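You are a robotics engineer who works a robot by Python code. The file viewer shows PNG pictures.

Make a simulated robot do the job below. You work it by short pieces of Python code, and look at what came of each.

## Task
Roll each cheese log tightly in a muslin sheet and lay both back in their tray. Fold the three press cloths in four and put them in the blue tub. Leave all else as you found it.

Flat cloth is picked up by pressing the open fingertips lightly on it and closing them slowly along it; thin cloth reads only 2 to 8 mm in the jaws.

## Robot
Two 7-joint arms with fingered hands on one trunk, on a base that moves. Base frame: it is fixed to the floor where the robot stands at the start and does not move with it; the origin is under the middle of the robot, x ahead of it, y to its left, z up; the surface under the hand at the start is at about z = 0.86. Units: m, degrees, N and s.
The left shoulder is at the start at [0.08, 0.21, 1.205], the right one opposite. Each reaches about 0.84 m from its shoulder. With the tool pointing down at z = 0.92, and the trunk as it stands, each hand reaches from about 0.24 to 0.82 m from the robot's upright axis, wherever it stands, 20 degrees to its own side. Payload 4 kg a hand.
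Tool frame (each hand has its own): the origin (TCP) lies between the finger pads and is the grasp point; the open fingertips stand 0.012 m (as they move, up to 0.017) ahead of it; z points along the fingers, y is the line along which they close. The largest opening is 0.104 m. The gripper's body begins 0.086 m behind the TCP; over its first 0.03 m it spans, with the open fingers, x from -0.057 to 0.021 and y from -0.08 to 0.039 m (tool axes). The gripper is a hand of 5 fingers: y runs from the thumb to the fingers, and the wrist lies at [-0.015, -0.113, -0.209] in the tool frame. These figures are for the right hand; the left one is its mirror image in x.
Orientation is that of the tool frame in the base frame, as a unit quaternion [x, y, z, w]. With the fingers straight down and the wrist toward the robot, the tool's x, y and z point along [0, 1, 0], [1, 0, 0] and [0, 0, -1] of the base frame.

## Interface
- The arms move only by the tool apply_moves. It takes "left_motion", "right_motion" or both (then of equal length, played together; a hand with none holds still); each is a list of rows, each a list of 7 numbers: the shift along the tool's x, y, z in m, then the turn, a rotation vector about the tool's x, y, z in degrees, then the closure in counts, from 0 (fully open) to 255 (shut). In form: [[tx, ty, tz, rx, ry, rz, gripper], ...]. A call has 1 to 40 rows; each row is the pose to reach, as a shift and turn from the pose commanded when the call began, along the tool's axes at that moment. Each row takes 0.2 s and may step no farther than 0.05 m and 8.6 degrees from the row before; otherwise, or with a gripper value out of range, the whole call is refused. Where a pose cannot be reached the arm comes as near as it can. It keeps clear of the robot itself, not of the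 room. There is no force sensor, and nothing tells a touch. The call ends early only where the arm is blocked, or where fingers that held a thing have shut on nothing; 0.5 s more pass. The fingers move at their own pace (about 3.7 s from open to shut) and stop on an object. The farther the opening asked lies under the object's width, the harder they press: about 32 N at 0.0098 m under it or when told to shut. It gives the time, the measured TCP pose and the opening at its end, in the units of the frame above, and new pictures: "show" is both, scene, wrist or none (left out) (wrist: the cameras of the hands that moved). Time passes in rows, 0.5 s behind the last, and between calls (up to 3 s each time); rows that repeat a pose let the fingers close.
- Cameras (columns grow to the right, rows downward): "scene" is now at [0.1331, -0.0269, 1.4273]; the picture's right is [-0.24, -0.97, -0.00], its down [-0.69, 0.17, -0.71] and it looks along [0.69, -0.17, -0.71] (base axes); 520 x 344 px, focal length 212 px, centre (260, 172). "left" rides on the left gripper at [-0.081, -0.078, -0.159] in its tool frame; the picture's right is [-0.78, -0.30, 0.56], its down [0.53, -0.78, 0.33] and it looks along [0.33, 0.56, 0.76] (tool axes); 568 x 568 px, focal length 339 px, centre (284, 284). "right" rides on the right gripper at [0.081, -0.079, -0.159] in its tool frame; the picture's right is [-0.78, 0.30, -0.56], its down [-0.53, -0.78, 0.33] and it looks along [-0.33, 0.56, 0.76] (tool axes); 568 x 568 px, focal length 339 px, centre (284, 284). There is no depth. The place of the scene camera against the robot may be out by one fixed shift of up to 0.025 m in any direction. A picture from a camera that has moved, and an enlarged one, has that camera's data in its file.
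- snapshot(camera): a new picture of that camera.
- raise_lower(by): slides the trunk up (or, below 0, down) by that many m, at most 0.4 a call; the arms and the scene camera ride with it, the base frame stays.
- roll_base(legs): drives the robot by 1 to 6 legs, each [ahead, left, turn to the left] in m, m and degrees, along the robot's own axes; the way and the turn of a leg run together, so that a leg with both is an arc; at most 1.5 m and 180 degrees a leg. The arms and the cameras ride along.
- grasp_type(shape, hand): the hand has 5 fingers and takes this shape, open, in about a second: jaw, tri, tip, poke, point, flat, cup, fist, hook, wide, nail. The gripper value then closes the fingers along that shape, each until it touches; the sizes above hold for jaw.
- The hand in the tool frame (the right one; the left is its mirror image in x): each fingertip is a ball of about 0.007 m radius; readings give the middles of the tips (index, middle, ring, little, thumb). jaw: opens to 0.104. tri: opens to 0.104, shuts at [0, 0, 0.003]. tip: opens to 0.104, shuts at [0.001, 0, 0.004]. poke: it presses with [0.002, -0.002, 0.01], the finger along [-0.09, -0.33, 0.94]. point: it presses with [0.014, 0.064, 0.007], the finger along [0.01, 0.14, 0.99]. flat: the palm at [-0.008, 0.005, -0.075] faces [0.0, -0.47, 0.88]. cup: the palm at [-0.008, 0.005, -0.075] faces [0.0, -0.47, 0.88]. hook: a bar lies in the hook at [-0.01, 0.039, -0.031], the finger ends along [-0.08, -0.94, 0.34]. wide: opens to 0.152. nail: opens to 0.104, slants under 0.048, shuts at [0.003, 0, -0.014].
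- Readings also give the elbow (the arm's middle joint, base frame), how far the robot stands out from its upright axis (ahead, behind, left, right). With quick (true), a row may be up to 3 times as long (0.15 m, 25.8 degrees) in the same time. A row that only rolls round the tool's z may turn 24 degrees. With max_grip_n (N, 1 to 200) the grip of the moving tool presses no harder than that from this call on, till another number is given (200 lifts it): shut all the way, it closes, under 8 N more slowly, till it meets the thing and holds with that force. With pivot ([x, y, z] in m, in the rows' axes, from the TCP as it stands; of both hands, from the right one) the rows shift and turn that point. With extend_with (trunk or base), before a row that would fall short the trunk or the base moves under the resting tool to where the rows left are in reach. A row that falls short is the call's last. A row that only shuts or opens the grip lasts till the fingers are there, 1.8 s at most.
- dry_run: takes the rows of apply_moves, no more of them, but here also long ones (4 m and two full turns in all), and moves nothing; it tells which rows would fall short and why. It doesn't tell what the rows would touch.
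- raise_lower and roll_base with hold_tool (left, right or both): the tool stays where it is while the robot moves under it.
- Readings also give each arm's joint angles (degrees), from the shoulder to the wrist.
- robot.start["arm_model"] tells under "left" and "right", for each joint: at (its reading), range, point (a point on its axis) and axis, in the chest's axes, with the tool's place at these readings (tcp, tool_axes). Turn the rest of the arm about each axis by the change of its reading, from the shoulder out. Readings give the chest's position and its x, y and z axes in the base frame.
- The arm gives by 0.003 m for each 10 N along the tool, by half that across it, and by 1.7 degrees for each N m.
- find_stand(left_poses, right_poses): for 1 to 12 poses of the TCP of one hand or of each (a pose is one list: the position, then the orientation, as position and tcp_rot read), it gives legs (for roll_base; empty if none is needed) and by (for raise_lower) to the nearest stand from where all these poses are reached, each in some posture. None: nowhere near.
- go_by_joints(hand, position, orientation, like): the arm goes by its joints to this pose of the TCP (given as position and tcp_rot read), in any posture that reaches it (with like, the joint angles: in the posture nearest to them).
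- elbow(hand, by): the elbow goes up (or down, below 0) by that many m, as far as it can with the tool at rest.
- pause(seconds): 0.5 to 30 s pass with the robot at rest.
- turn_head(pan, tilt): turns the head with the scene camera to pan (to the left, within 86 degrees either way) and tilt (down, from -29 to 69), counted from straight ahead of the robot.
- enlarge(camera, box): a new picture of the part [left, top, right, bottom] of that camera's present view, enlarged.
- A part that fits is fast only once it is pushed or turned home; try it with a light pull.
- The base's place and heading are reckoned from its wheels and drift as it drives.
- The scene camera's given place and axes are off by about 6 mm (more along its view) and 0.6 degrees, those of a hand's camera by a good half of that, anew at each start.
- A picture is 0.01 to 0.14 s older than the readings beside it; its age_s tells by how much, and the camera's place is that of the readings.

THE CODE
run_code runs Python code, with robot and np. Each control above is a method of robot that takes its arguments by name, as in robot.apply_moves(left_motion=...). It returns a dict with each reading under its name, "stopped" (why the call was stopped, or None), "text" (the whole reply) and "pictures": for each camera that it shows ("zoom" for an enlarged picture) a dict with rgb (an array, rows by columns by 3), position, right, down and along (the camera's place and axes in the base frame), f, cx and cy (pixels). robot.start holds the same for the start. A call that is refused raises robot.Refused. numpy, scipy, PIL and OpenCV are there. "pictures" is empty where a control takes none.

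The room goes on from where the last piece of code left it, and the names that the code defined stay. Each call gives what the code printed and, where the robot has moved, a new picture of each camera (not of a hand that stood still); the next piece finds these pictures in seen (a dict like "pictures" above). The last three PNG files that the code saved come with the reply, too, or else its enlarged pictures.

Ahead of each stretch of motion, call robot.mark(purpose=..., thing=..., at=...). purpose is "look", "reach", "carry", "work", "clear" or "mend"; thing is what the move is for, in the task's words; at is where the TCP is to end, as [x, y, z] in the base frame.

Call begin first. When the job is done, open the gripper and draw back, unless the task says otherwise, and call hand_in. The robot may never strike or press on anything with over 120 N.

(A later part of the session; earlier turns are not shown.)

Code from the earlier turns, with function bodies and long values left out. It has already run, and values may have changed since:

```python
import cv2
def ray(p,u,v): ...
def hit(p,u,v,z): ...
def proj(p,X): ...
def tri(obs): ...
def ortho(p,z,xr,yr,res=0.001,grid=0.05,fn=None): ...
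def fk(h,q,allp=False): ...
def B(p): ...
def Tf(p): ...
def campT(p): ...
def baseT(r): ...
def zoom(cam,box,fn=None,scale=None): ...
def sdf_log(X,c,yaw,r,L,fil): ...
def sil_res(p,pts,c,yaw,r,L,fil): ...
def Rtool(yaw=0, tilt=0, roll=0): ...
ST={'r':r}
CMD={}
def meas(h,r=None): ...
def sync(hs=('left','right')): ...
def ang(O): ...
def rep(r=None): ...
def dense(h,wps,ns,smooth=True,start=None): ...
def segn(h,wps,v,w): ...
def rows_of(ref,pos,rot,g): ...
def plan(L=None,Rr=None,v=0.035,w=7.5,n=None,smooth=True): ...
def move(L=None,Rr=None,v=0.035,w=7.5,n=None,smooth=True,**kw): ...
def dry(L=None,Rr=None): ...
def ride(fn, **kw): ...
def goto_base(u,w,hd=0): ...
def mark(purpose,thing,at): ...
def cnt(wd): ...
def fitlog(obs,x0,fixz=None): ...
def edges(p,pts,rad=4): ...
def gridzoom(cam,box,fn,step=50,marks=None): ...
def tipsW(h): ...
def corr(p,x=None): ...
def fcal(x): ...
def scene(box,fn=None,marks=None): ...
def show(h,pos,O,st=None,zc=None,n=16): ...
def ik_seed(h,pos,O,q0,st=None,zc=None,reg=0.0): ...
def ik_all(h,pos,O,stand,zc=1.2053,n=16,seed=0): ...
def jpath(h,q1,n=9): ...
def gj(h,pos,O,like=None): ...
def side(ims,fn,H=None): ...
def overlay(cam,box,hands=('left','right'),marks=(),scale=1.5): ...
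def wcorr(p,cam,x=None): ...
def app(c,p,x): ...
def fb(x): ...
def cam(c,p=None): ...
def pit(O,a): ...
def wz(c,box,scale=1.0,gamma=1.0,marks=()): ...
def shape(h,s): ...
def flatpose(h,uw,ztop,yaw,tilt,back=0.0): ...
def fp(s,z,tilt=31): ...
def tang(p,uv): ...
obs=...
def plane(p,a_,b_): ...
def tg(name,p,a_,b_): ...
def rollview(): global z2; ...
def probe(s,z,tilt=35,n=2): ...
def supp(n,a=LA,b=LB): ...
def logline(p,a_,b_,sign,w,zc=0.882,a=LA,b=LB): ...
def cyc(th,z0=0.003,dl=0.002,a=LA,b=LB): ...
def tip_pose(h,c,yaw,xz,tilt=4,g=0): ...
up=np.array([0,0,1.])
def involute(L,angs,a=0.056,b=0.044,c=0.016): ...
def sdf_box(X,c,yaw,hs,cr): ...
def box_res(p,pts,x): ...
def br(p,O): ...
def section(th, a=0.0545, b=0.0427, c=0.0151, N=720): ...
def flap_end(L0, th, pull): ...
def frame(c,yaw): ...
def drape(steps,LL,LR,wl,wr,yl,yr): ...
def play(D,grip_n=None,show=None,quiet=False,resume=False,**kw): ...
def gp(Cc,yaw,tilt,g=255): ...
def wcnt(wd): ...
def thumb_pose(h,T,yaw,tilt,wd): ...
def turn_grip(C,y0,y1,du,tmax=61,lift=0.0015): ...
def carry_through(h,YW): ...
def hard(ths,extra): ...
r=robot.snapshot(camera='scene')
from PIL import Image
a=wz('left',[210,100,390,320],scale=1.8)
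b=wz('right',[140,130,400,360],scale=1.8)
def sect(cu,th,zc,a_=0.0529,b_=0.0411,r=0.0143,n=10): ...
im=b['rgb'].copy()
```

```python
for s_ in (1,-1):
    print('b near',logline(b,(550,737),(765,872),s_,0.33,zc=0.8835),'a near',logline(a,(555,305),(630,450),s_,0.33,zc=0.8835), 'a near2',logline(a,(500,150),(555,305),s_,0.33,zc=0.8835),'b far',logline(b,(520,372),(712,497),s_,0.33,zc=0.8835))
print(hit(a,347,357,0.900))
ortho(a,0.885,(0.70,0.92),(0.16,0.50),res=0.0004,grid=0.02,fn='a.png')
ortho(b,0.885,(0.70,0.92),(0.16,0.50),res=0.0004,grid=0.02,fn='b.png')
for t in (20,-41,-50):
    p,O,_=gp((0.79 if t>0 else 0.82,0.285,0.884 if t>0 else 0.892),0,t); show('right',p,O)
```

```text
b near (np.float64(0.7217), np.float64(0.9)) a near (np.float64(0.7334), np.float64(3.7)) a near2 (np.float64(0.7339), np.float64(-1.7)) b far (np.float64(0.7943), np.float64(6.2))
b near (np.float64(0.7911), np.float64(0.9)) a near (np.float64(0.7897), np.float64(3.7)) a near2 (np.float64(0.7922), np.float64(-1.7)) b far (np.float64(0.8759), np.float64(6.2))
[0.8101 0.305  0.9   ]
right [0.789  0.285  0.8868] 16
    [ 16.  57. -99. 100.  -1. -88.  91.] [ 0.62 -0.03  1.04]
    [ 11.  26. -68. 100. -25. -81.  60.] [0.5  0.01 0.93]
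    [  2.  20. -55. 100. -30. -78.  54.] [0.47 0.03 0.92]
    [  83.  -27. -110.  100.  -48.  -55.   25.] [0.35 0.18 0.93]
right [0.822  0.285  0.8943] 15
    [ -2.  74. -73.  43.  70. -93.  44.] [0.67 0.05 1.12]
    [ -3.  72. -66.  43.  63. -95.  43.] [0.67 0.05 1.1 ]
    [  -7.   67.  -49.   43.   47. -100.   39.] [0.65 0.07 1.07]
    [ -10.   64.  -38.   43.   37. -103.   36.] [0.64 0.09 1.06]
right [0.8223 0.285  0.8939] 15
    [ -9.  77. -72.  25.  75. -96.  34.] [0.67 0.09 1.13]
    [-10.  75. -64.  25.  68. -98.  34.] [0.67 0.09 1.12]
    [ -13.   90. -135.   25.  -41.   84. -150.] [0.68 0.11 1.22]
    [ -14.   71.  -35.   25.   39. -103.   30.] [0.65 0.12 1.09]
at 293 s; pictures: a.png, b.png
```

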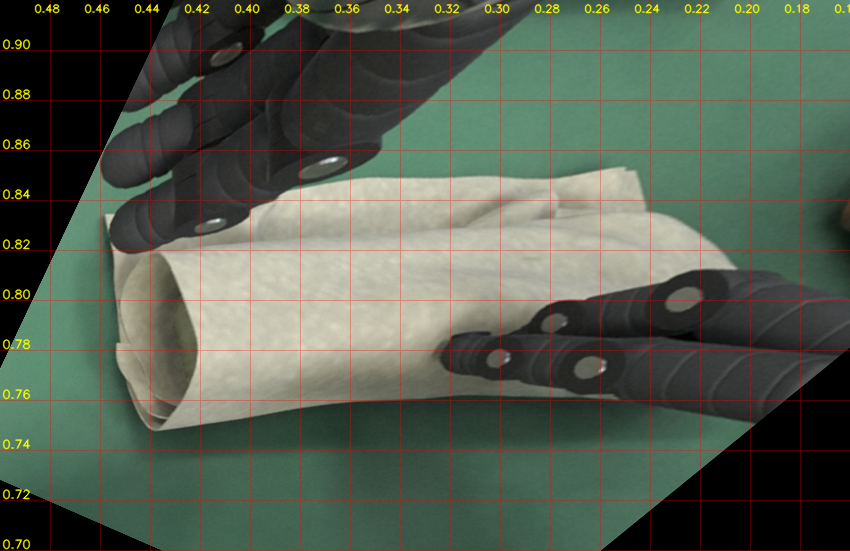

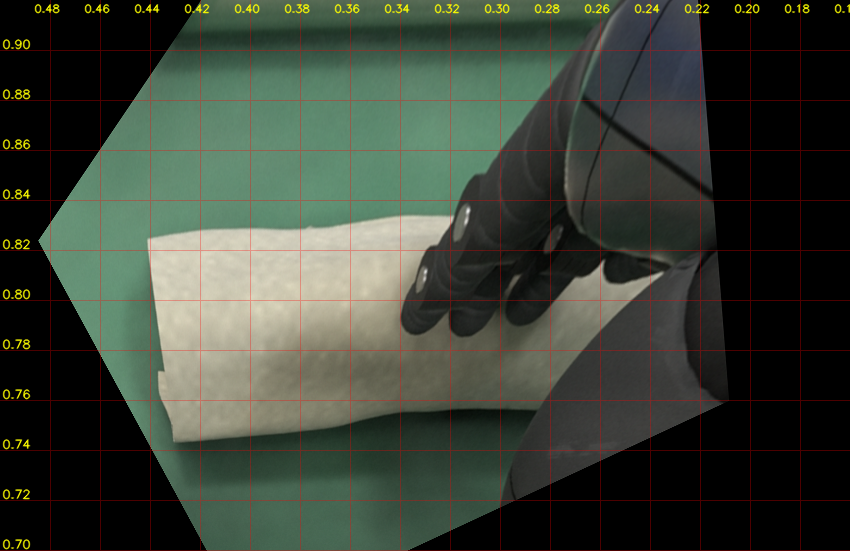

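```python
def centre(th,t=0.002):
    tt=np.radians(np.linspace(0,th,200)); hc=0.01215*np.abs(np.sin(tt))+0.00625*np.abs(np.cos(tt))+0.0143+t
    return np.array([np.trapezoid(hc,tt) if hasattr(np,'trapezoid') else np.trapz(hc,tt),hc[-1]])
def body(th,bx,bz,t=0.002):
    c=centre(th,t); r=np.radians(th); return c+[bx*np.cos(r)+bz*np.sin(r),-bx*np.sin(r)+bz*np.cos(r)]
C1=np.array([0.7905,0.287]); YW=0.0
Wr=[((0.735,0.325,0.935),Rtool(0,10),20),
    gp((0.780,0.289,0.925),YW,24,wcnt(0.082)),
    gp((C1[0]+0.002,C1[1],0.8895),YW,26,wcnt(0.078))]
dry(Rr=Wr)
mark('reach','cheese log roll 1',Wr[-1][0])
move(Rr=Wr,n=[2,3,3])
print(np.round(tipsW('right'),4))
rollview()
```

```text
every row is in reach
right fingertips at the last pose, as now bent (base frame): [[0.803, -0.395, 0.916], [0.791, -0.407, 0.915], [0.778, -0.418, 0.919], [0.76, -0.421, 0.933], [0.724, -0.323, 0.865]]
t=297.4 stopped: None base [0.3012 0.2609 0.9   ] chest z 1.206
  left [0.7862 0.5405 0.981 ] ytr [-84.8   0.2  -0.2] err mm [ 0.7  0.  -0.4] w 0.0602 elbow [0.5  0.74 1.15] q [ 60  79 -79  75 112 -86 -71]
  right [0.7906 0.2863 0.8921] ytr [ 0.  25.9 -0.2] err mm [-0.6 -0.7 -0.1] w 0.0763 elbow [0.68 0.04 1.2 ] q [   0   87 -127  101   20  -87  128]
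[[0.8341 0.2918 0.9089]
 [0.8328 0.2753 0.9075]
 [0.8316 0.2588 0.9124]
 [0.8256 0.2431 0.9241]
 [0.7518 0.2862 0.8703]]
at 298 s; pictures: scene, right, o1.png
```

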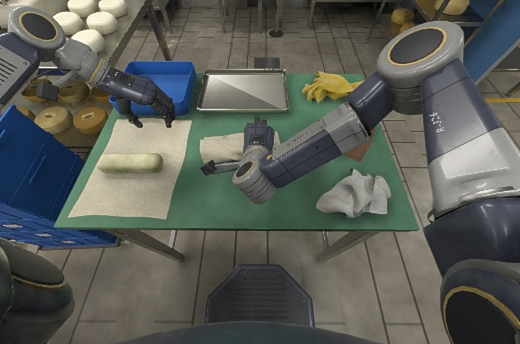

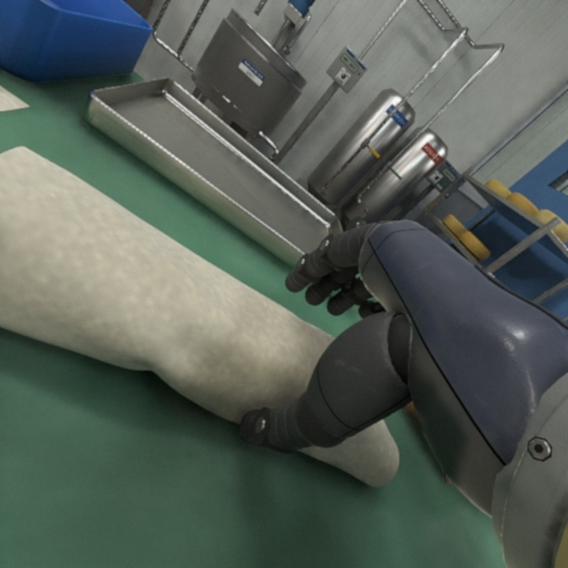

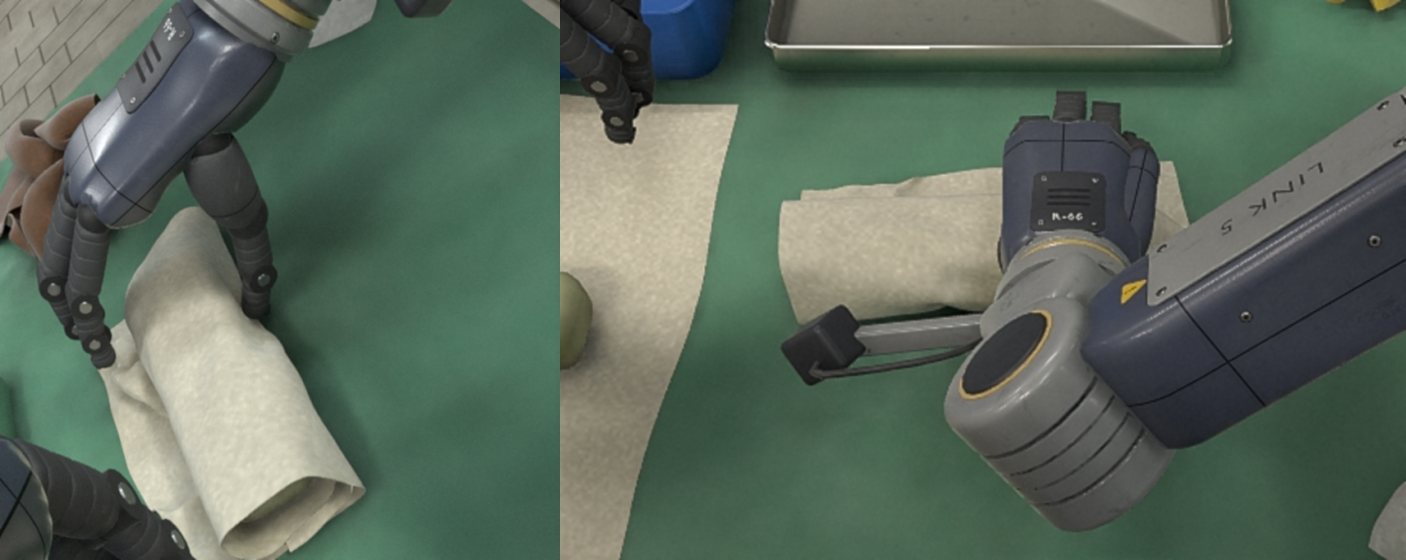

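```python
mark('work','roll the cheese log in its muslin',(0.82,0.287,0.895))
move(Rr=[gp((C1[0]+0.001,C1[1],0.8855),YW,26,wcnt(0.060)),gp((C1[0]+0.001,C1[1],0.8855),YW,26,255)],n=[2,1],grip_n=14)
print(np.round(tipsW('right'),4))
wd=ST['r']['right_width']
if 0.045<wd<0.07:
    Wr=[gp((C1[0]+0.001+centre(t)[0],C1[1],0.8855+centre(t)[1]-centre(0)[1]+0.001*t/66),YW,26-t) for t in np.linspace(0,66,6)[1:]]
    move(Rr=Wr,n=[2]*5)
    print(np.round(tipsW('right'),4))
rollview()
```

```text
t=298.9 stopped: None base [0.3012 0.2609 0.9   ] chest z 1.206
  left [0.7861 0.5403 0.9811] ytr [-84.8   0.2  -0.2] err mm [ 0.6 -0.1 -0.3] w 0.0602 elbow [0.5  0.74 1.15] q [ 60  79 -79  75 112 -86 -71]
  right [0.79   0.2861 0.8887] ytr [-0.  26.  -0.3] err mm [-0.1 -0.9  0.5] w 0.0556 elbow [0.68 0.04 1.2 ] q [  -1   87 -128  100   19  -87  129]
[[0.8232 0.292  0.9009]
 [0.8245 0.2752 0.9023]
 [0.8226 0.2593 0.9045]
 [0.8144 0.2431 0.9137]
 [0.76   0.2866 0.8714]]
t=301.5 stopped: None base [0.3012 0.2609 0.9   ] chest z 1.206
  left [0.7864 0.5403 0.981 ] ytr [-84.8   0.2  -0.2] err mm [ 0.8 -0.1 -0.4] w 0.0602 elbow [0.5  0.74 1.15] q [ 60  79 -79  76 112 -86 -71]
  right [0.825  0.2867 0.8961] ytr [  0.  -40.   -0.1] err mm [-0.1 -0.3 -0.1] w 0.0541 elbow [0.68 0.04 1.19] q [  -1   86 -101   45   97  -81   47]
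[[0.8497 0.2925 0.8708]
 [0.8496 0.2761 0.8707]
 [0.8527 0.2586 0.8732]
 [0.8564 0.2447 0.8859]
 [0.7965 0.2899 0.916 ]]
at 301 s; pictures: scene, right, o1.png
```

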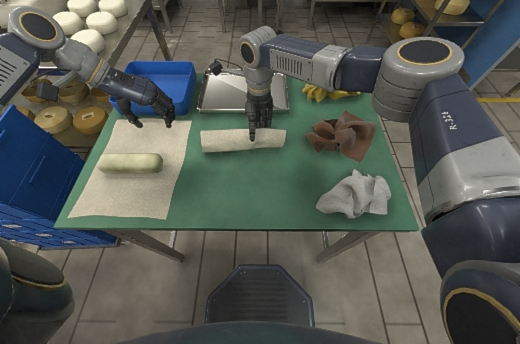

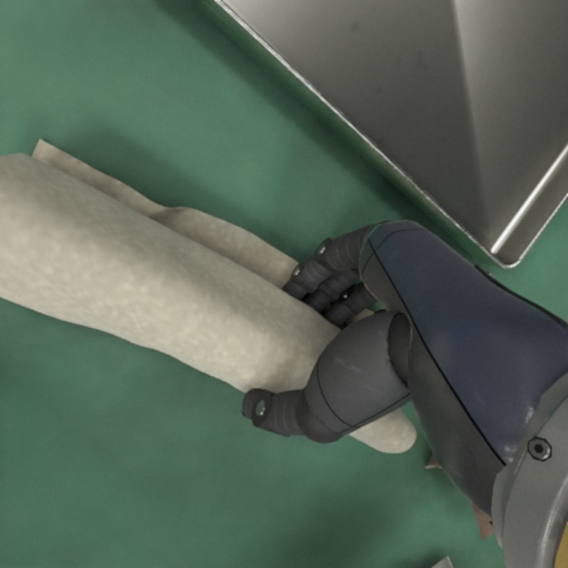

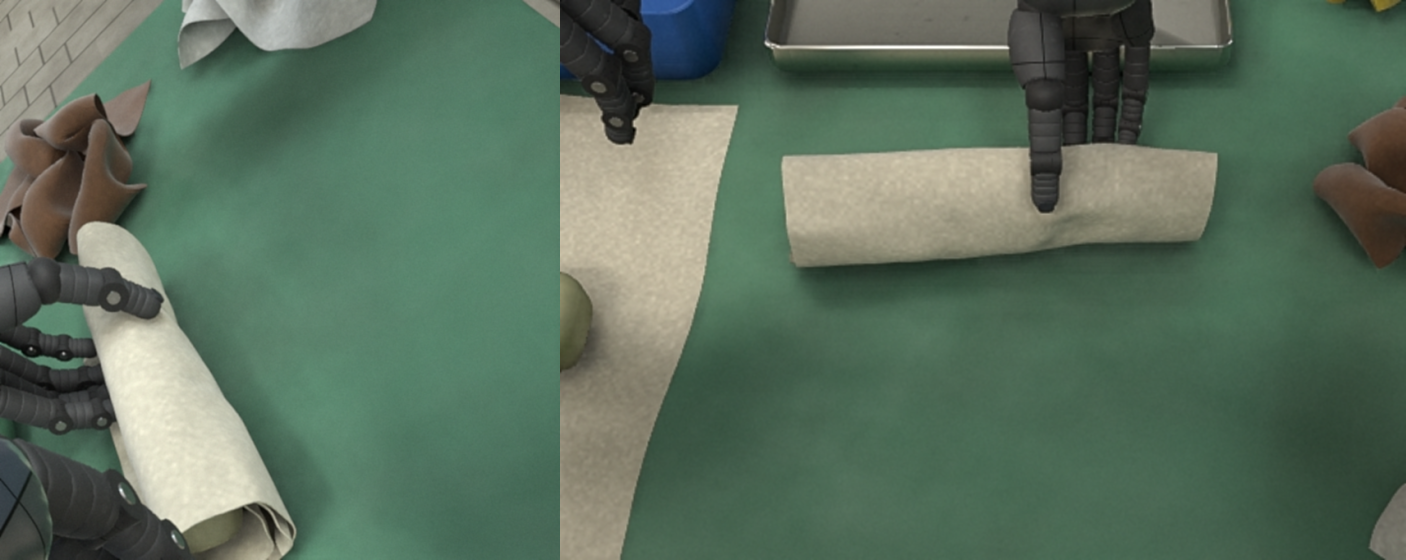

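```python
a=wz('left',[230,170,370,310],scale=1.5,gamma=0.8); im=a['rgb'].copy()
for th,col in ((66,(255,0,0)),(45,(0,0,255))):
    S=sect(0.822,th,0.891); X=np.stack([S[:,0],np.full(len(S),0.408),S[:,1]],1)
    cv2.polylines(im,[proj(a,X).astype(np.int32)],True,col,1,cv2.LINE_AA)
Image.fromarray(im).save('a.png')
z2=scene([180,100,300,210]); ortho(z2,0.892,(0.74,0.92),(0.16,0.50),res=0.0004,grid=0.02,fn='b.png')
```

```text
at 301 s; pictures: a.png, b.png
```

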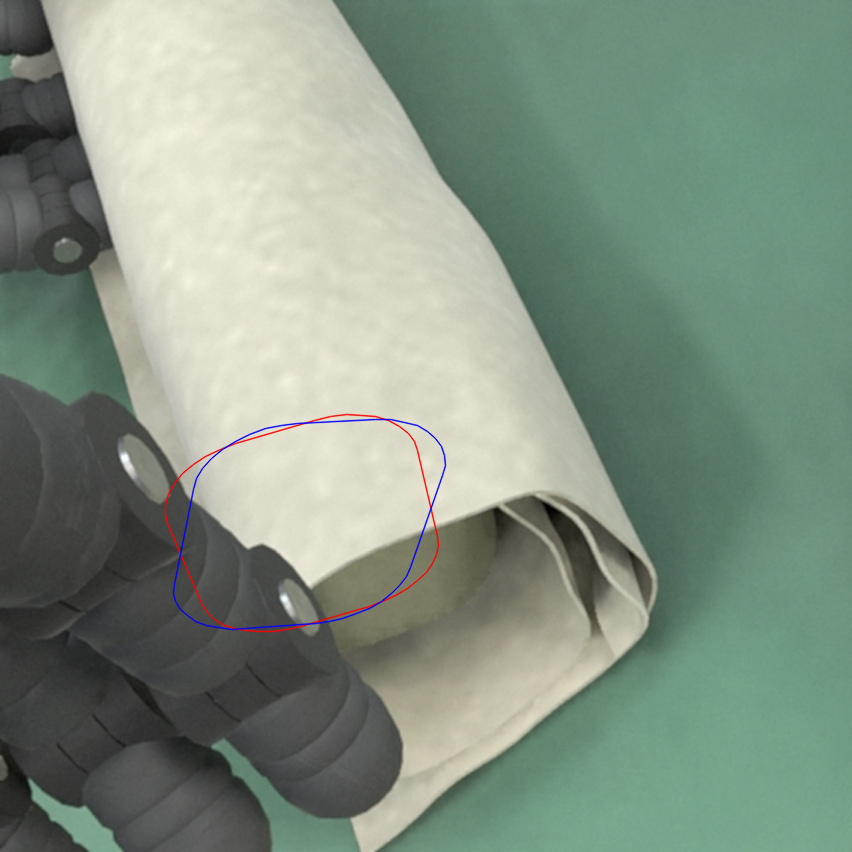

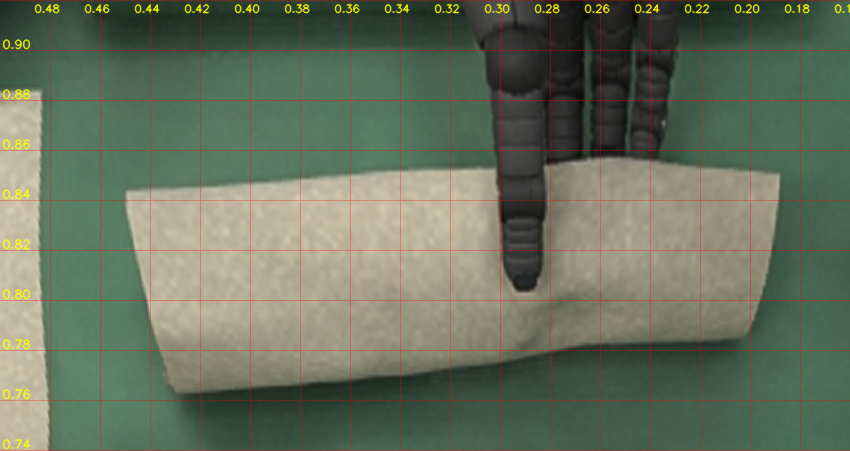

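```python
YB=3.0; CB=np.array([0.819,0.343])
def pushpose(h,CB,YB,th,th0,k=0.7,lead=0.0,tilt=4,g=0):
    x,z=body(th,-0.01215*k,-0.0298); return tip_pose(h,CB,YB,(x-centre(th0)[0]+lead,z),tilt,g)
P0=pushpose('left',CB,YB,60,60,k=0.85)
print(P0[0])
Wl=[((0.715,0.470,0.965),Rtool(-45,3),60),((0.690,0.365,0.915),Rtool(YB-3,4),0),(P0[0]+[-0.022,0,0.002],P0[1],0),P0]
dry(L=Wl)
```

```text
[0.7286 0.3272 0.8848]
every row is in reach
left fingertips at the last pose, as now bent (base frame): [[0.769, -0.319, 0.882], [0.78, -0.305, 0.882], [0.792, -0.293, 0.885], [0.802, -0.284, 0.898], [0.719, -0.264, 0.878]]
at 301 s; pictures: scene
```

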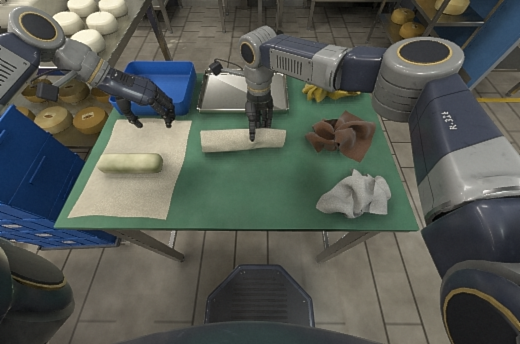

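```python
CB=np.array([0.819,0.347]); P0=pushpose('left',CB,YB,60,60,k=0.85)
Wl=[((0.715,0.470,0.965),Rtool(-45,3),60),((0.690,0.368,0.915),Rtool(YB-3,4),0),(P0[0]+[-0.020,0,0.002],P0[1],0),P0]
mark('reach','cheese log roll 1',P0[0])
move(L=Wl,n=[6,6,2,3])
print(np.round(tipsW('left'),4))
```

```text
t=305.5 stopped: None base [0.3012 0.2609 0.9   ] chest z 1.206
  left [0.7283 0.3311 0.8837] ytr [2.9 4.1 0.2] err mm [-0.3 -0.2 -1.1] w 0.1025 elbow [0.55 0.63 1.02] q [ 36  50 -98 116  10 -92  76]
  right [0.8263 0.2853 0.8965] ytr [ -0.4 -39.7  -0.1] err mm [ 1.2 -1.7  0.3] w 0.0539 elbow [0.68 0.04 1.19] q [  -1   86 -101   45   96  -81   47]
[[0.7856 0.3268 0.8853]
 [0.7833 0.3463 0.8827]
 [0.786  0.3624 0.8882]
 [0.781  0.3768 0.9069]
 [0.6695 0.3279 0.8777]]
at 305 s; pictures: scene, left
```

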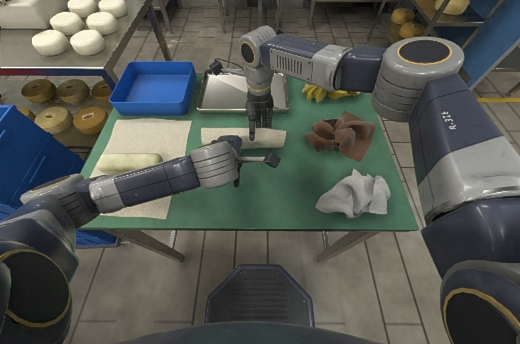

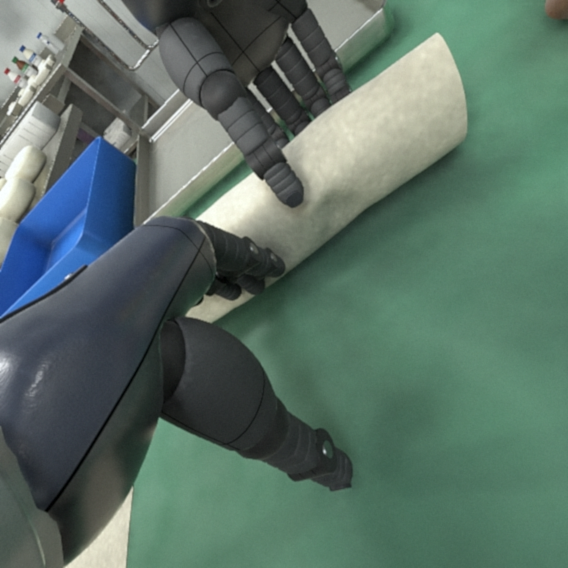

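```python
p,O=CMD['right']
Wr=[(p-0.005*O[:,1]-0.002*O[:,2],O,wcnt(0.068)),
    (p+[0.020,-0.004,0.034],Rtool(0,-35),wcnt(0.074)),
    ((0.840,0.245,0.975),Rtool(0,-22),wcnt(0.074)),
    ((0.800,0.150,1.010),Rtool(8,-5),wcnt(0.074))]
mark('clear','cheese log roll 1',Wr[-1][0])
move(Rr=Wr,n=[3,3,2,3])
print(np.round(tipsW('left'),4))
a=wz('left',[140,0,500,360],scale=1.2); b=wz('right',[0,150,300,450],scale=1.2); side([a['rgb'],b['rgb']],'o1.png',H=680)
```

```text
t=308.5 stopped: None base [0.3012 0.2609 1.    ] chest z 1.206
  left [0.7292 0.331  0.8838] ytr [2.9 4.  0.2] err mm [ 0.6 -0.2 -1. ] w 0.1030 elbow [0.55 0.63 1.02] q [ 36  50 -97 116  10 -92  75]
  right [0.7995 0.1495 1.0096] ytr [ 7.9 -5.2  0. ] err mm [-0.5 -0.5 -0.4] w 0.0755 elbow [ 0.59 -0.16  1.27] q [ 41 101 -94 106  72 -67  64]
[[0.7865 0.3267 0.8852]
 [0.7886 0.3448 0.8845]
 [0.7869 0.3623 0.8883]
 [0.782  0.3767 0.907 ]
 [0.6704 0.3278 0.8779]]
at 309 s; pictures: scene, right, o1.png
```

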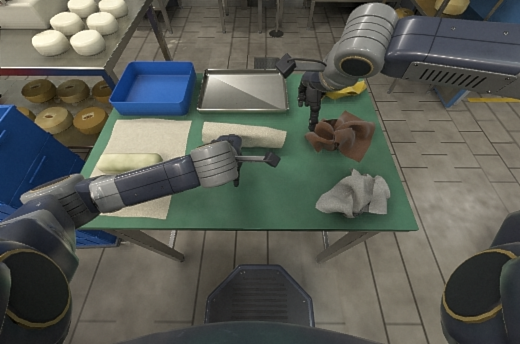

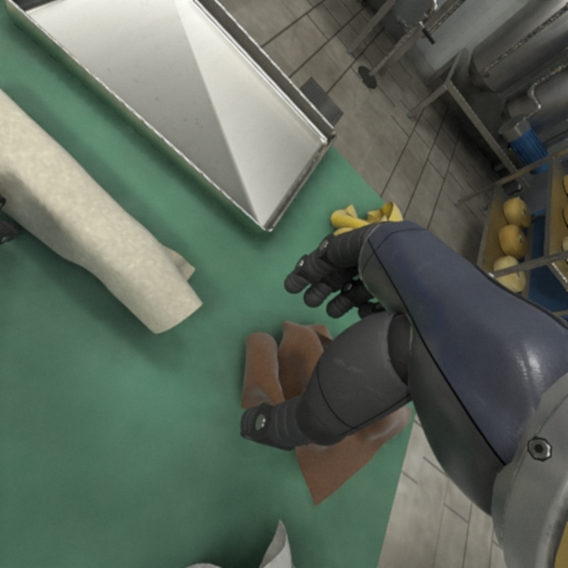

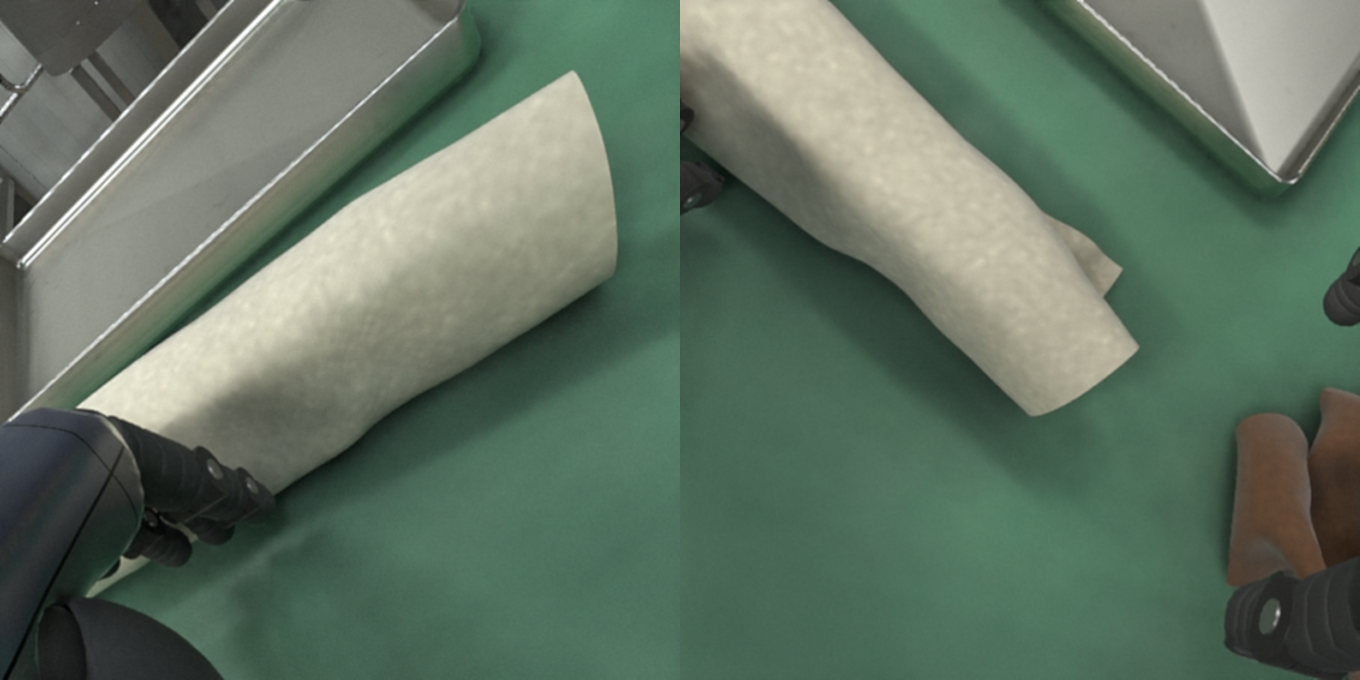

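```python
print(a['rgb'].shape,b['rgb'].shape)
z2=scene([180,100,300,210]); Image.fromarray(z2['rgb']).save('c.png')
def tang(p,a_,b_,w):
    n,c=plane(p,a_,b_); return n,c
sa=a['rgb'].shape[0]/680; sb=b['rgb'].shape[0]/680
import matplotlib
obs=[('Ltop',a,(200*sa,318*sa),(345*sa,207*sa)),('Lbot',a,(278*sa,492*sa),(340*sa,452*sa)),('Rfar',b,(150*sb,0),(290*sb,145*sb)),('Rnear',b,(30*sb,160*sb),(140*sb,240*sb))]
for nm,p,a_,b_ in obs:
    n,c=plane(p,a_,b_)
    print(nm,n.round(3),'yaw',round(np.degrees(np.arctan(n[1]/n[0])),1),[round((c-n[1]*0.30-n[2]*z)/n[0],4) for z in (0.865,0.89,0.915)])
ortho(z2,0.892,(0.74,0.92),(0.16,0.50),res=0.0004,grid=0.02,fn='b.png')
```

```text
(682, 682, 3) (682, 682, 3)
Traceback (most recent call last):
  File "code113", line 6, in <module>
    import matplotlib
ModuleNotFoundError: No module named 'matplotlib'
at 309 s; pictures: c.png
```

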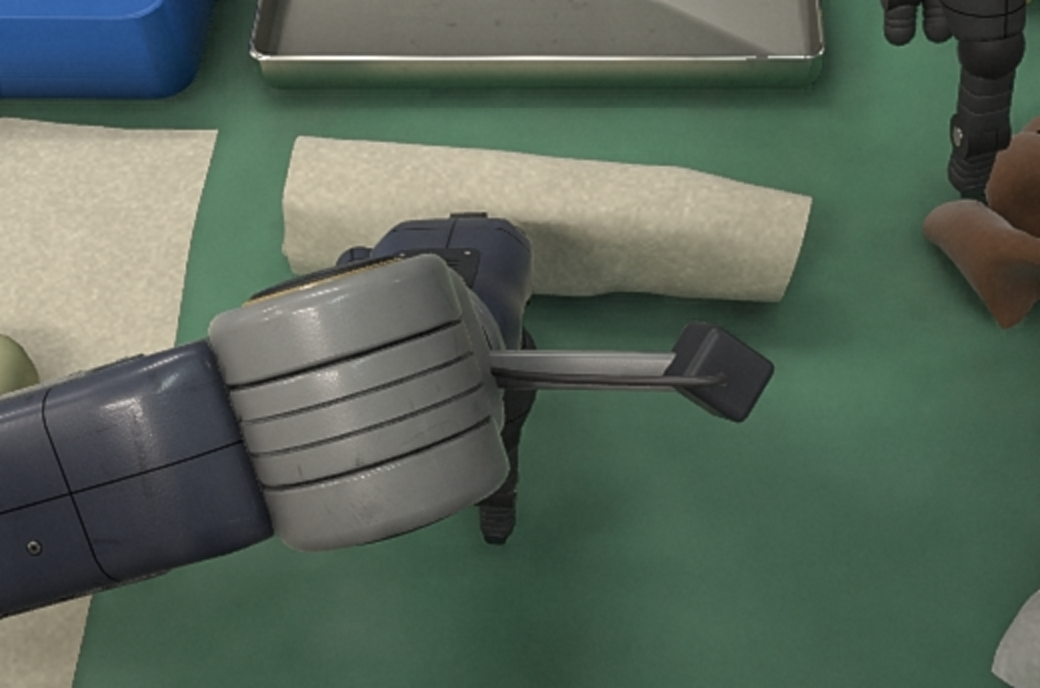

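```python
obs=[('Ltop',a,(200*sa,318*sa),(345*sa,207*sa)),('Lbot',a,(278*sa,492*sa),(340*sa,452*sa)),('Rfar',b,(150*sb,0),(290*sb,145*sb)),('Rnear',b,(30*sb,160*sb),(140*sb,240*sb)),('Sfar',z2,(430,145),(680,168)),('Snear',z2,(535,296),(600,295))]
for nm,p,a_,b_ in obs:
    n,c=plane(p,a_,b_)
    print(nm,n.round(3),'yaw',round(np.degrees(np.arctan(n[1]/n[0])),1),[round((c-n[1]*0.30-n[2]*z)/n[0],4) for z in (0.865,0.89,0.915)])
im=np.full((500,700,3),255,np.uint8); f_=lambda u,z:(int((u-0.75)*5000),int((0.945-z)*5000))
for nm,p,a_,b_ in obs:
    n,c=plane(p,a_,b_); P=[((c-n[1]*0.30-n[2]*z)/n[0],z) for z in (0.85,0.94)]
    cv2.line(im,f_(*P[0]),f_(*P[1]),(0,0,0),1); cv2.putText(im,nm,f_((c-n[1]*0.30-n[2]*0.93)/n[0],0.93),0,0.5,(0,0,0))
cv2.line(im,f_(0.75,0.861),f_(0.89,0.861),(0,128,0),1)
for th,cu,col in ((70,0.820,(255,0,0)),(90,0.826,(0,0,255)),(45,0.817,(255,0,255))):
    S=sect(cu,th,0.861+centre(th)[1]); cv2.polylines(im,[np.array([f_(*q) for q in S])],True,col,1)
cv2.circle(im,f_(0.7865,0.8852),35,(0,0,0))
Image.fromarray(im).save('a.png')
```

```text
Ltop [ 0.522 -0.032  0.852] yaw -3.5 [np.float64(0.9268), np.float64(0.886), np.float64(0.8451)]
Lbot [ 0.74  -0.005  0.672] yaw -0.4 [np.float64(0.8021), np.float64(0.7794), np.float64(0.7567)]
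Rfar [ 0.907 -0.115  0.404] yaw -7.2 [np.float64(0.87), np.float64(0.8589), np.float64(0.8477)]
Rnear [0.967 0.015 0.254] yaw 0.9 [np.float64(0.8023), np.float64(0.7958), np.float64(0.7892)]
Sfar [ 0.742 -0.077  0.666] yaw -6.0 [np.float64(0.8917), np.float64(0.8692), np.float64(0.8468)]
Snear [0.803 0.028 0.595] yaw 2.0 [np.float64(0.8033), np.float64(0.7848), np.float64(0.7663)]
at 309 s; pictures: a.png
```

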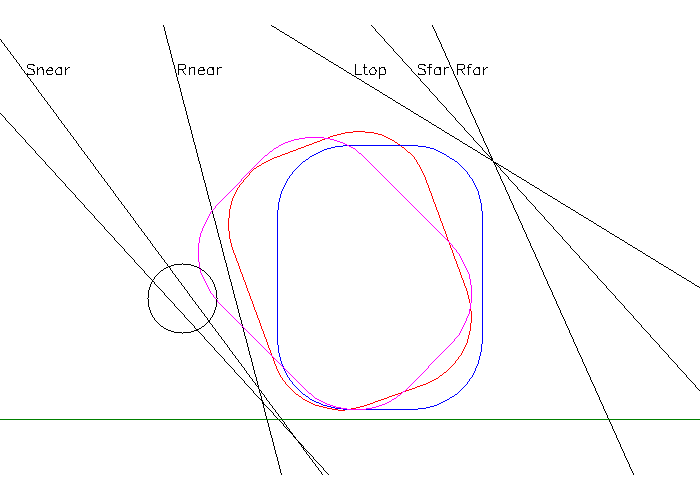

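```python
YB=-4.0; CB=np.array([0.8285,0.326])
Wl=[pushpose('left',CB,YB,90,90,k=0.6,lead=-0.003)]+[pushpose('left',CB,YB,t,90,k=0.6,lead=l) for t,l in [(100,0.002),(112,0.003),(125,0.003),(140,0.003),(155,0.002)]]
for w_ in Wl: print((w_[0]+w_[1]@[0.011,0.06,0.004]).round(4))
mark('work','roll the cheese log in its muslin',Wl[-1][0])
move(L=Wl,n=[3,2,2,2,1,1])
print(np.round(tipsW('left'),4))
r=robot.snapshot(camera='right'); seen['right']=r['pictures']['right']
a=wz('left',[140,0,500,360],scale=1.2); b=wz('right',[0,50,300,350],scale=1.2); side([a['rgb'],b['rgb']],'o1.png',H=682)
```

```text
[0.7958 0.3283 0.8967]
[0.8075 0.3275 0.9027]
[0.8179 0.3267 0.9088]
[0.8293 0.3259 0.9139]
[0.8437 0.3249 0.9174]
[0.8576 0.324  0.9182]
t=311.7 stopped: None base [0.3012 0.2609 1.    ] chest z 1.206
  left [0.7981 0.3167 0.9166] ytr [-3.9  4.1  0.3] err mm [ 1.3 -0.5 -1.4] w 0.1029 elbow [0.58 0.62 1.04] q [ 30  58 -85 106  22 -84  64]
  right [0.7995 0.1486 1.01  ] ytr [ 7.9 -5.3 -0.1] err mm [-0.5 -1.4  0. ] w 0.0755 elbow [ 0.59 -0.16  1.27] q [ 41 102 -94 106  72 -67  64]
[[0.8545 0.3056 0.9182]
 [0.8575 0.3234 0.9168]
 [0.8591 0.341  0.9212]
 [0.8559 0.3558 0.94  ]
 [0.7393 0.3206 0.9105]]
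at 312 s; pictures: scene, left, o1.png
```

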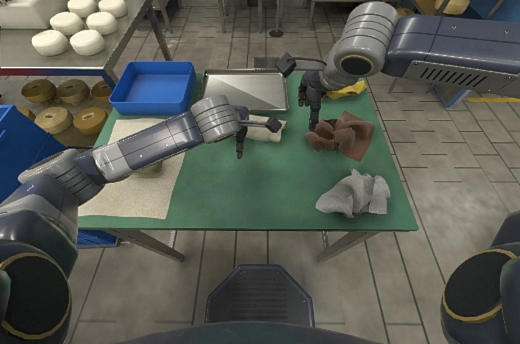

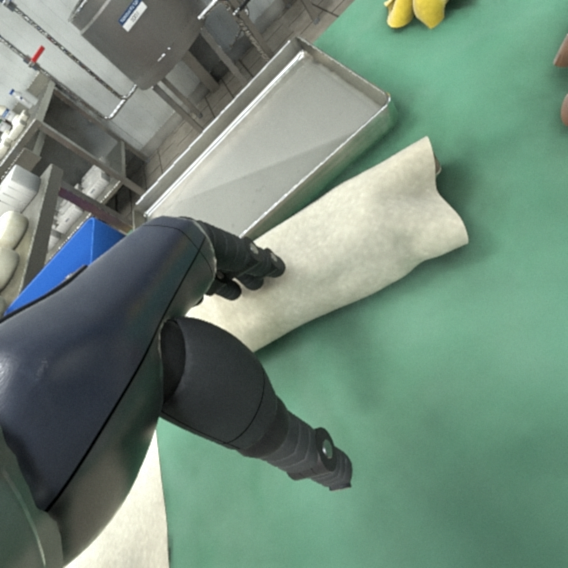

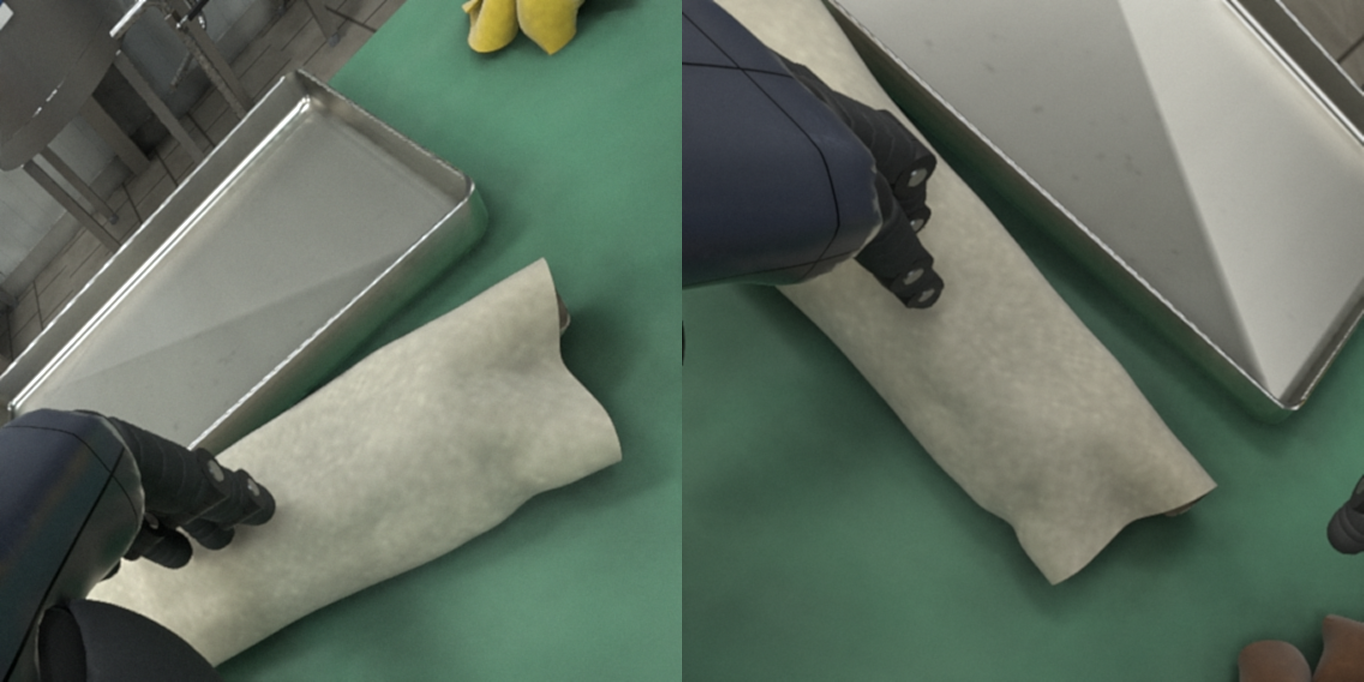

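```python
print('flap corner',tri([(a,622,458),(b,370,584)]))
print('far top',tri([(a,545,258),(b,534,487)]))
print('notch',tri([(a,532,497),(b,330,523)]))
for uv in [(215,665),(320,605),(430,565),(490,533)]: print(hit(a,*uv,0.864).round(4),hit(a,*uv,0.875).round(4))
for uv in [(95,285),(150,345),(215,415),(260,465),(295,503)]: print(hit(b,*uv,0.864).round(4),hit(b,*uv,0.875).round(4))
print(logline(a,(215,457),(370,352),1,0.33,zc=0.8845),logline(b,(230,145),(450,380),1,0.33,zc=0.8845))
o1=ortho(a,0.865,(0.76,0.98),(0.14,0.50),res=0.0005,grid=0.02); o2=ortho(b,0.865,(0.76,0.98),(0.14,0.50),res=0.0005,grid=0.02)
Image.fromarray(np.vstack([o1,o2])).save('a.png')
z2=scene([180,100,300,210],'c.png')
```

```text
flap corner (array([0.8183, 0.2073, 0.8694]), [array([-0.4, -0. ]), array([0. , 0.1])])
far top (array([0.889 , 0.1825, 0.8886]), [array([ 0.3, -0.1]), array([-0.2, -0.3])])
notch (array([0.8315, 0.2343, 0.8584]), [array([-0.1, -0. ]), array([-0.1, -0.1])])
[0.8479 0.3746 0.864 ] [0.8403 0.3675 0.875 ]
[0.842  0.3204 0.864 ] [0.8347 0.3163 0.875 ]
[0.8289 0.2758 0.864 ] [0.8223 0.2742 0.875 ]
[0.8259 0.2526 0.864 ] [0.8194 0.2522 0.875 ]
[0.8454 0.3511 0.864 ] [0.8411 0.3465 0.875 ]
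[0.8406 0.3241 0.864 ] [0.8364 0.3205 0.875 ]
[0.835  0.2913 0.864 ] [0.831  0.2889 0.875 ]
[0.8305 0.2675 0.864 ] [0.8267 0.2659 0.875 ]
[0.8272 0.2487 0.864 ] [0.8235 0.2478 0.875 ]
(np.float64(0.8853), np.float64(-8.8)) (np.float64(0.8807), np.float64(-6.5))
at 312 s; pictures: a.png, c.png
```

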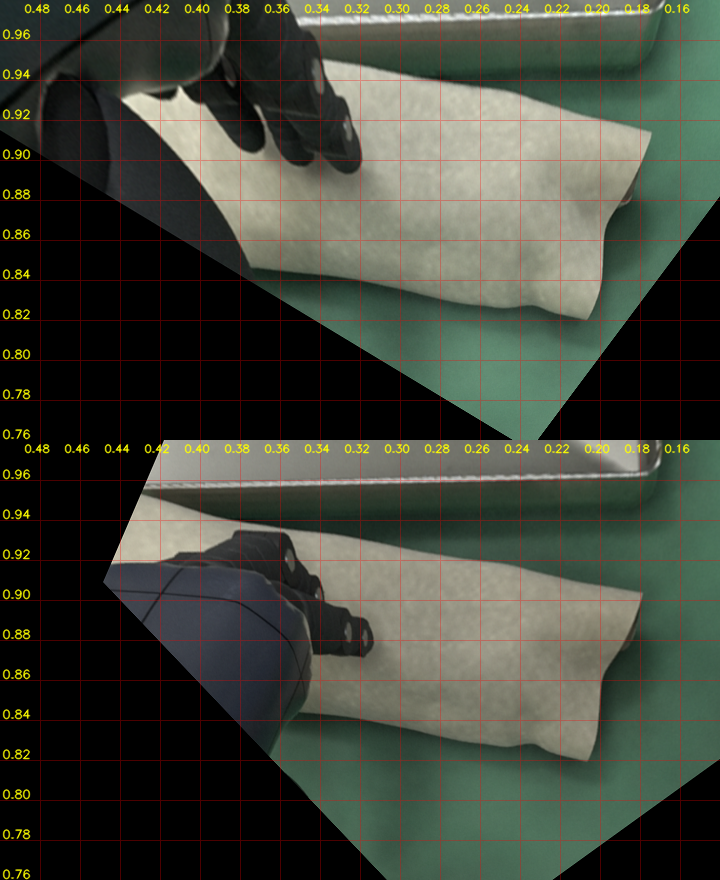

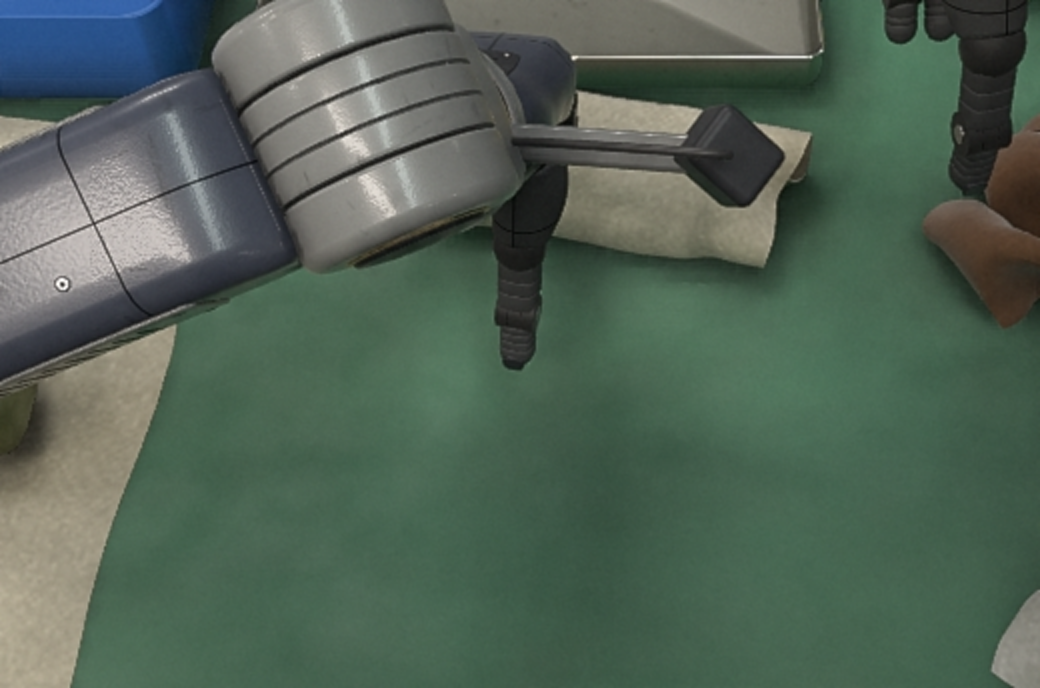

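```python
print(tri([(a,475,181),(b,610,407)]))
for uv in [(195,447),(330,318),(440,213),(295,72),(150,225),(20,360)]: print(hit(a,*uv,0.885).round(4))
for uv in [(170,15),(400,230),(570,385)]: print(hit(b,*uv,0.885).round(4))
z3=scene([185,60,305,140],'c.png')
for uv in [(110,445),(900,440)]: print(hit(z3,*uv,0.885))
YW=-7.5; f1=np.array([np.cos(np.radians(YW)),np.sin(np.radians(YW)),0]); f2=np.array([-f1[1],f1[0],0])
C=np.array([0.878,0.321,0.8805])
Wl=[((0.835,0.319,0.935),Rtool(-5,4),20),gp(C+[0,0,0.042]-0.001*f1,YW,5,wcnt(0.086)),gp(C-0.002*f1,YW,5,wcnt(0.082))]
dry(L=Wl+[gp(C+[0,0,0.05],YW,5),gp((1.04,0.33,0.925),0,5),gp((1.035,0.33,0.895),0,5),gp((1.005,0.33,0.883),0,5)])
```

```text
(array([0.9481, 0.1765, 0.8892]), [array([-1.4,  0.6]), array([0.4, 1. ])])
[0.9414 0.3373 0.885 ]
[0.948  0.2528 0.885 ]
[0.9527 0.192  0.885 ]
[1.1565 0.184  0.885 ]
[1.1532 0.3117 0.885 ]
[1.1523 0.447  0.885 ]
[0.9434 0.4072 0.885 ]
[0.9433 0.2948 0.885 ]
[0.9449 0.1974 0.885 ]
[0.93   0.4746 0.885 ]
[0.9374 0.1716 0.885 ]
every row is in reach
left fingertips at the last pose, as now bent (base frame): [[0.977, -0.529, 0.887], [0.991, -0.518, 0.886], [1.004, -0.507, 0.89], [1.011, -0.493, 0.909], [0.901, -0.442, 0.878]]
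at 312 s; pictures: scene, c.png
```

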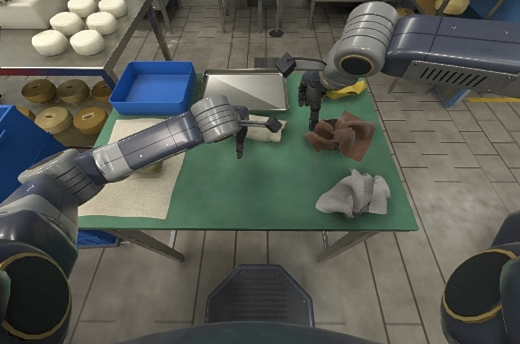

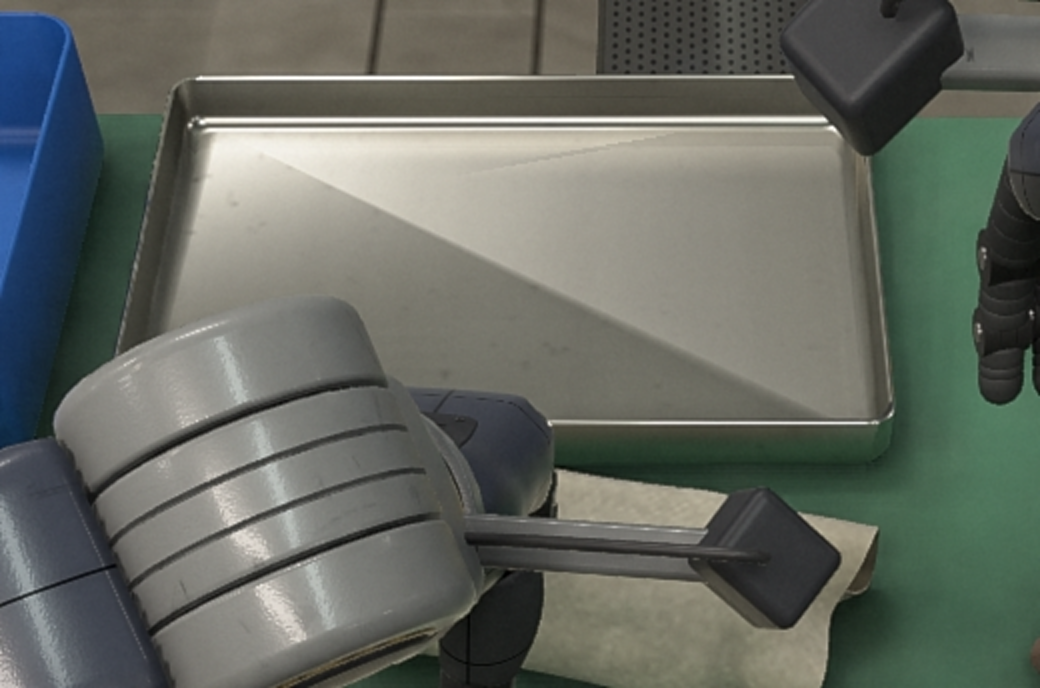

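```python
Wl=[((0.833,0.319,0.932),Rtool(-5,4),20),gp(C+[0,0,0.042]-0.003*f1,YW,5,wcnt(0.084)),gp(C-0.003*f1,YW,5,wcnt(0.079))]
mark('reach','cheese log roll 1',Wl[-1][0])
move(L=Wl,n=[2,3,3])
print(np.round(tipsW('left'),4))
move(L=[gp(C-0.001*f1-0.0005*up,YW,5,wcnt(0.06)),gp(C-0.001*f1-0.0005*up,YW,5,255)],n=[2,1],grip_n=14)
print(np.round(tipsW('left'),4))
if 0.048<ST['r']['left_width']<0.068:
    mark('carry','cheese log roll 1',(0.998,0.327,0.886))
    move(L=[gp(C+[0,0,0.02],YW,5),gp((0.895,0.323,0.935),-5,5)],n=[3,3])
r=robot.snapshot(camera='right'); seen['right']=r['pictures']['right']
```

```text
t=314.5 stopped: None base [0.3012 0.2609 1.    ] chest z 1.206
  left [0.8762 0.3203 0.8826] ytr [-7.3  4.8  0.3] err mm [ 1.4 -1.1 -0.9] w 0.0760 elbow [0.59 0.61 1.05] q [ 27  59 -83  87  26 -68  54]
  right [0.7995 0.1486 1.01  ] ytr [ 7.9 -5.3 -0.1] err mm [-0.5 -1.4  0. ] w 0.0755 elbow [ 0.59 -0.16  1.27] q [ 41 102 -94 106  72 -67  64]
[[0.9212 0.3087 0.8827]
 [0.9226 0.3251 0.8824]
 [0.9242 0.3421 0.887 ]
 [0.9261 0.3567 0.9006]
 [0.8331 0.3261 0.8762]]
t=316.0 stopped: None base [0.3012 0.2609 1.    ] chest z 1.206
  left [0.8783 0.3212 0.8817] ytr [-7.3  4.7  0.3] err mm [ 1.5  0.1 -1.3] w 0.0542 elbow [0.59 0.61 1.05] q [ 27  59 -83  87  26 -67  54]
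  right [0.7995 0.1487 1.01  ] ytr [ 7.9 -5.3 -0.1] err mm [-0.5 -1.3  0. ] w 0.0755 elbow [ 0.59 -0.16  1.27] q [ 41 102 -94 106  72 -67  64]
[[0.9122 0.3102 0.8804]
 [0.9148 0.3269 0.8809]
 [0.9162 0.3444 0.8835]
 [0.9144 0.3588 0.898 ]
 [0.8455 0.3249 0.8761]]
t=317.7 stopped: None base [0.3012 0.2609 1.    ] chest z 1.205
  left [0.8958 0.3219 0.9371] ytr [-5.3  4.9  0.1] err mm [ 1.  -1.1 -0.9] w 0.0529 elbow [0.61 0.6  1.08] q [ 24  66 -78  86  32 -73  53]
  right [0.7997 0.1486 1.01  ] ytr [ 7.9 -5.3 -0.1] err mm [-0.3 -1.4  0. ] w 0.0755 elbow [ 0.59 -0.15  1.27] q [ 41 102 -94 106  72 -67  64]
at 318 s; pictures: scene, left
```

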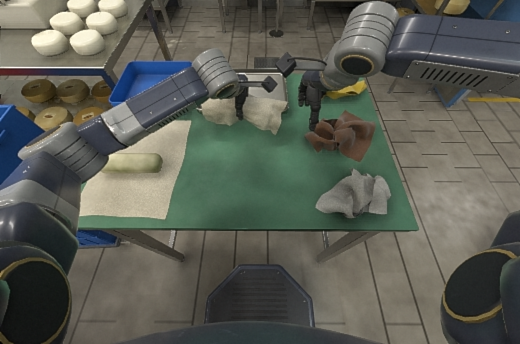

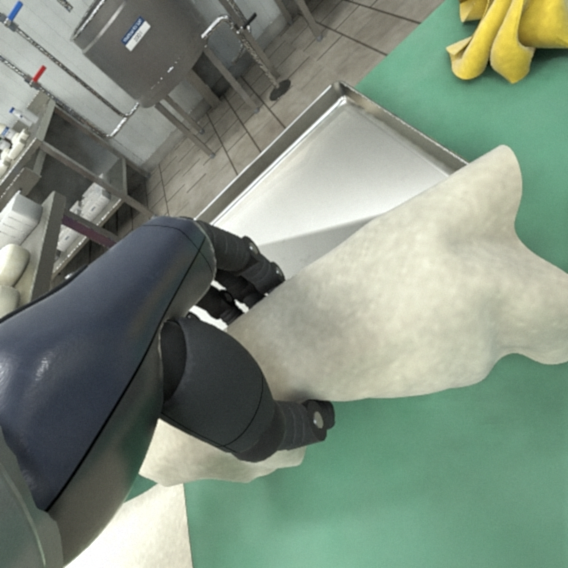

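```python
z3=scene([185,70,305,150],'c.png')
b=wz('right',[0,0,300,300],scale=1.6); Image.fromarray(b['rgb']).save('b.png')
```

```text
at 318 s; pictures: c.png, b.png
```

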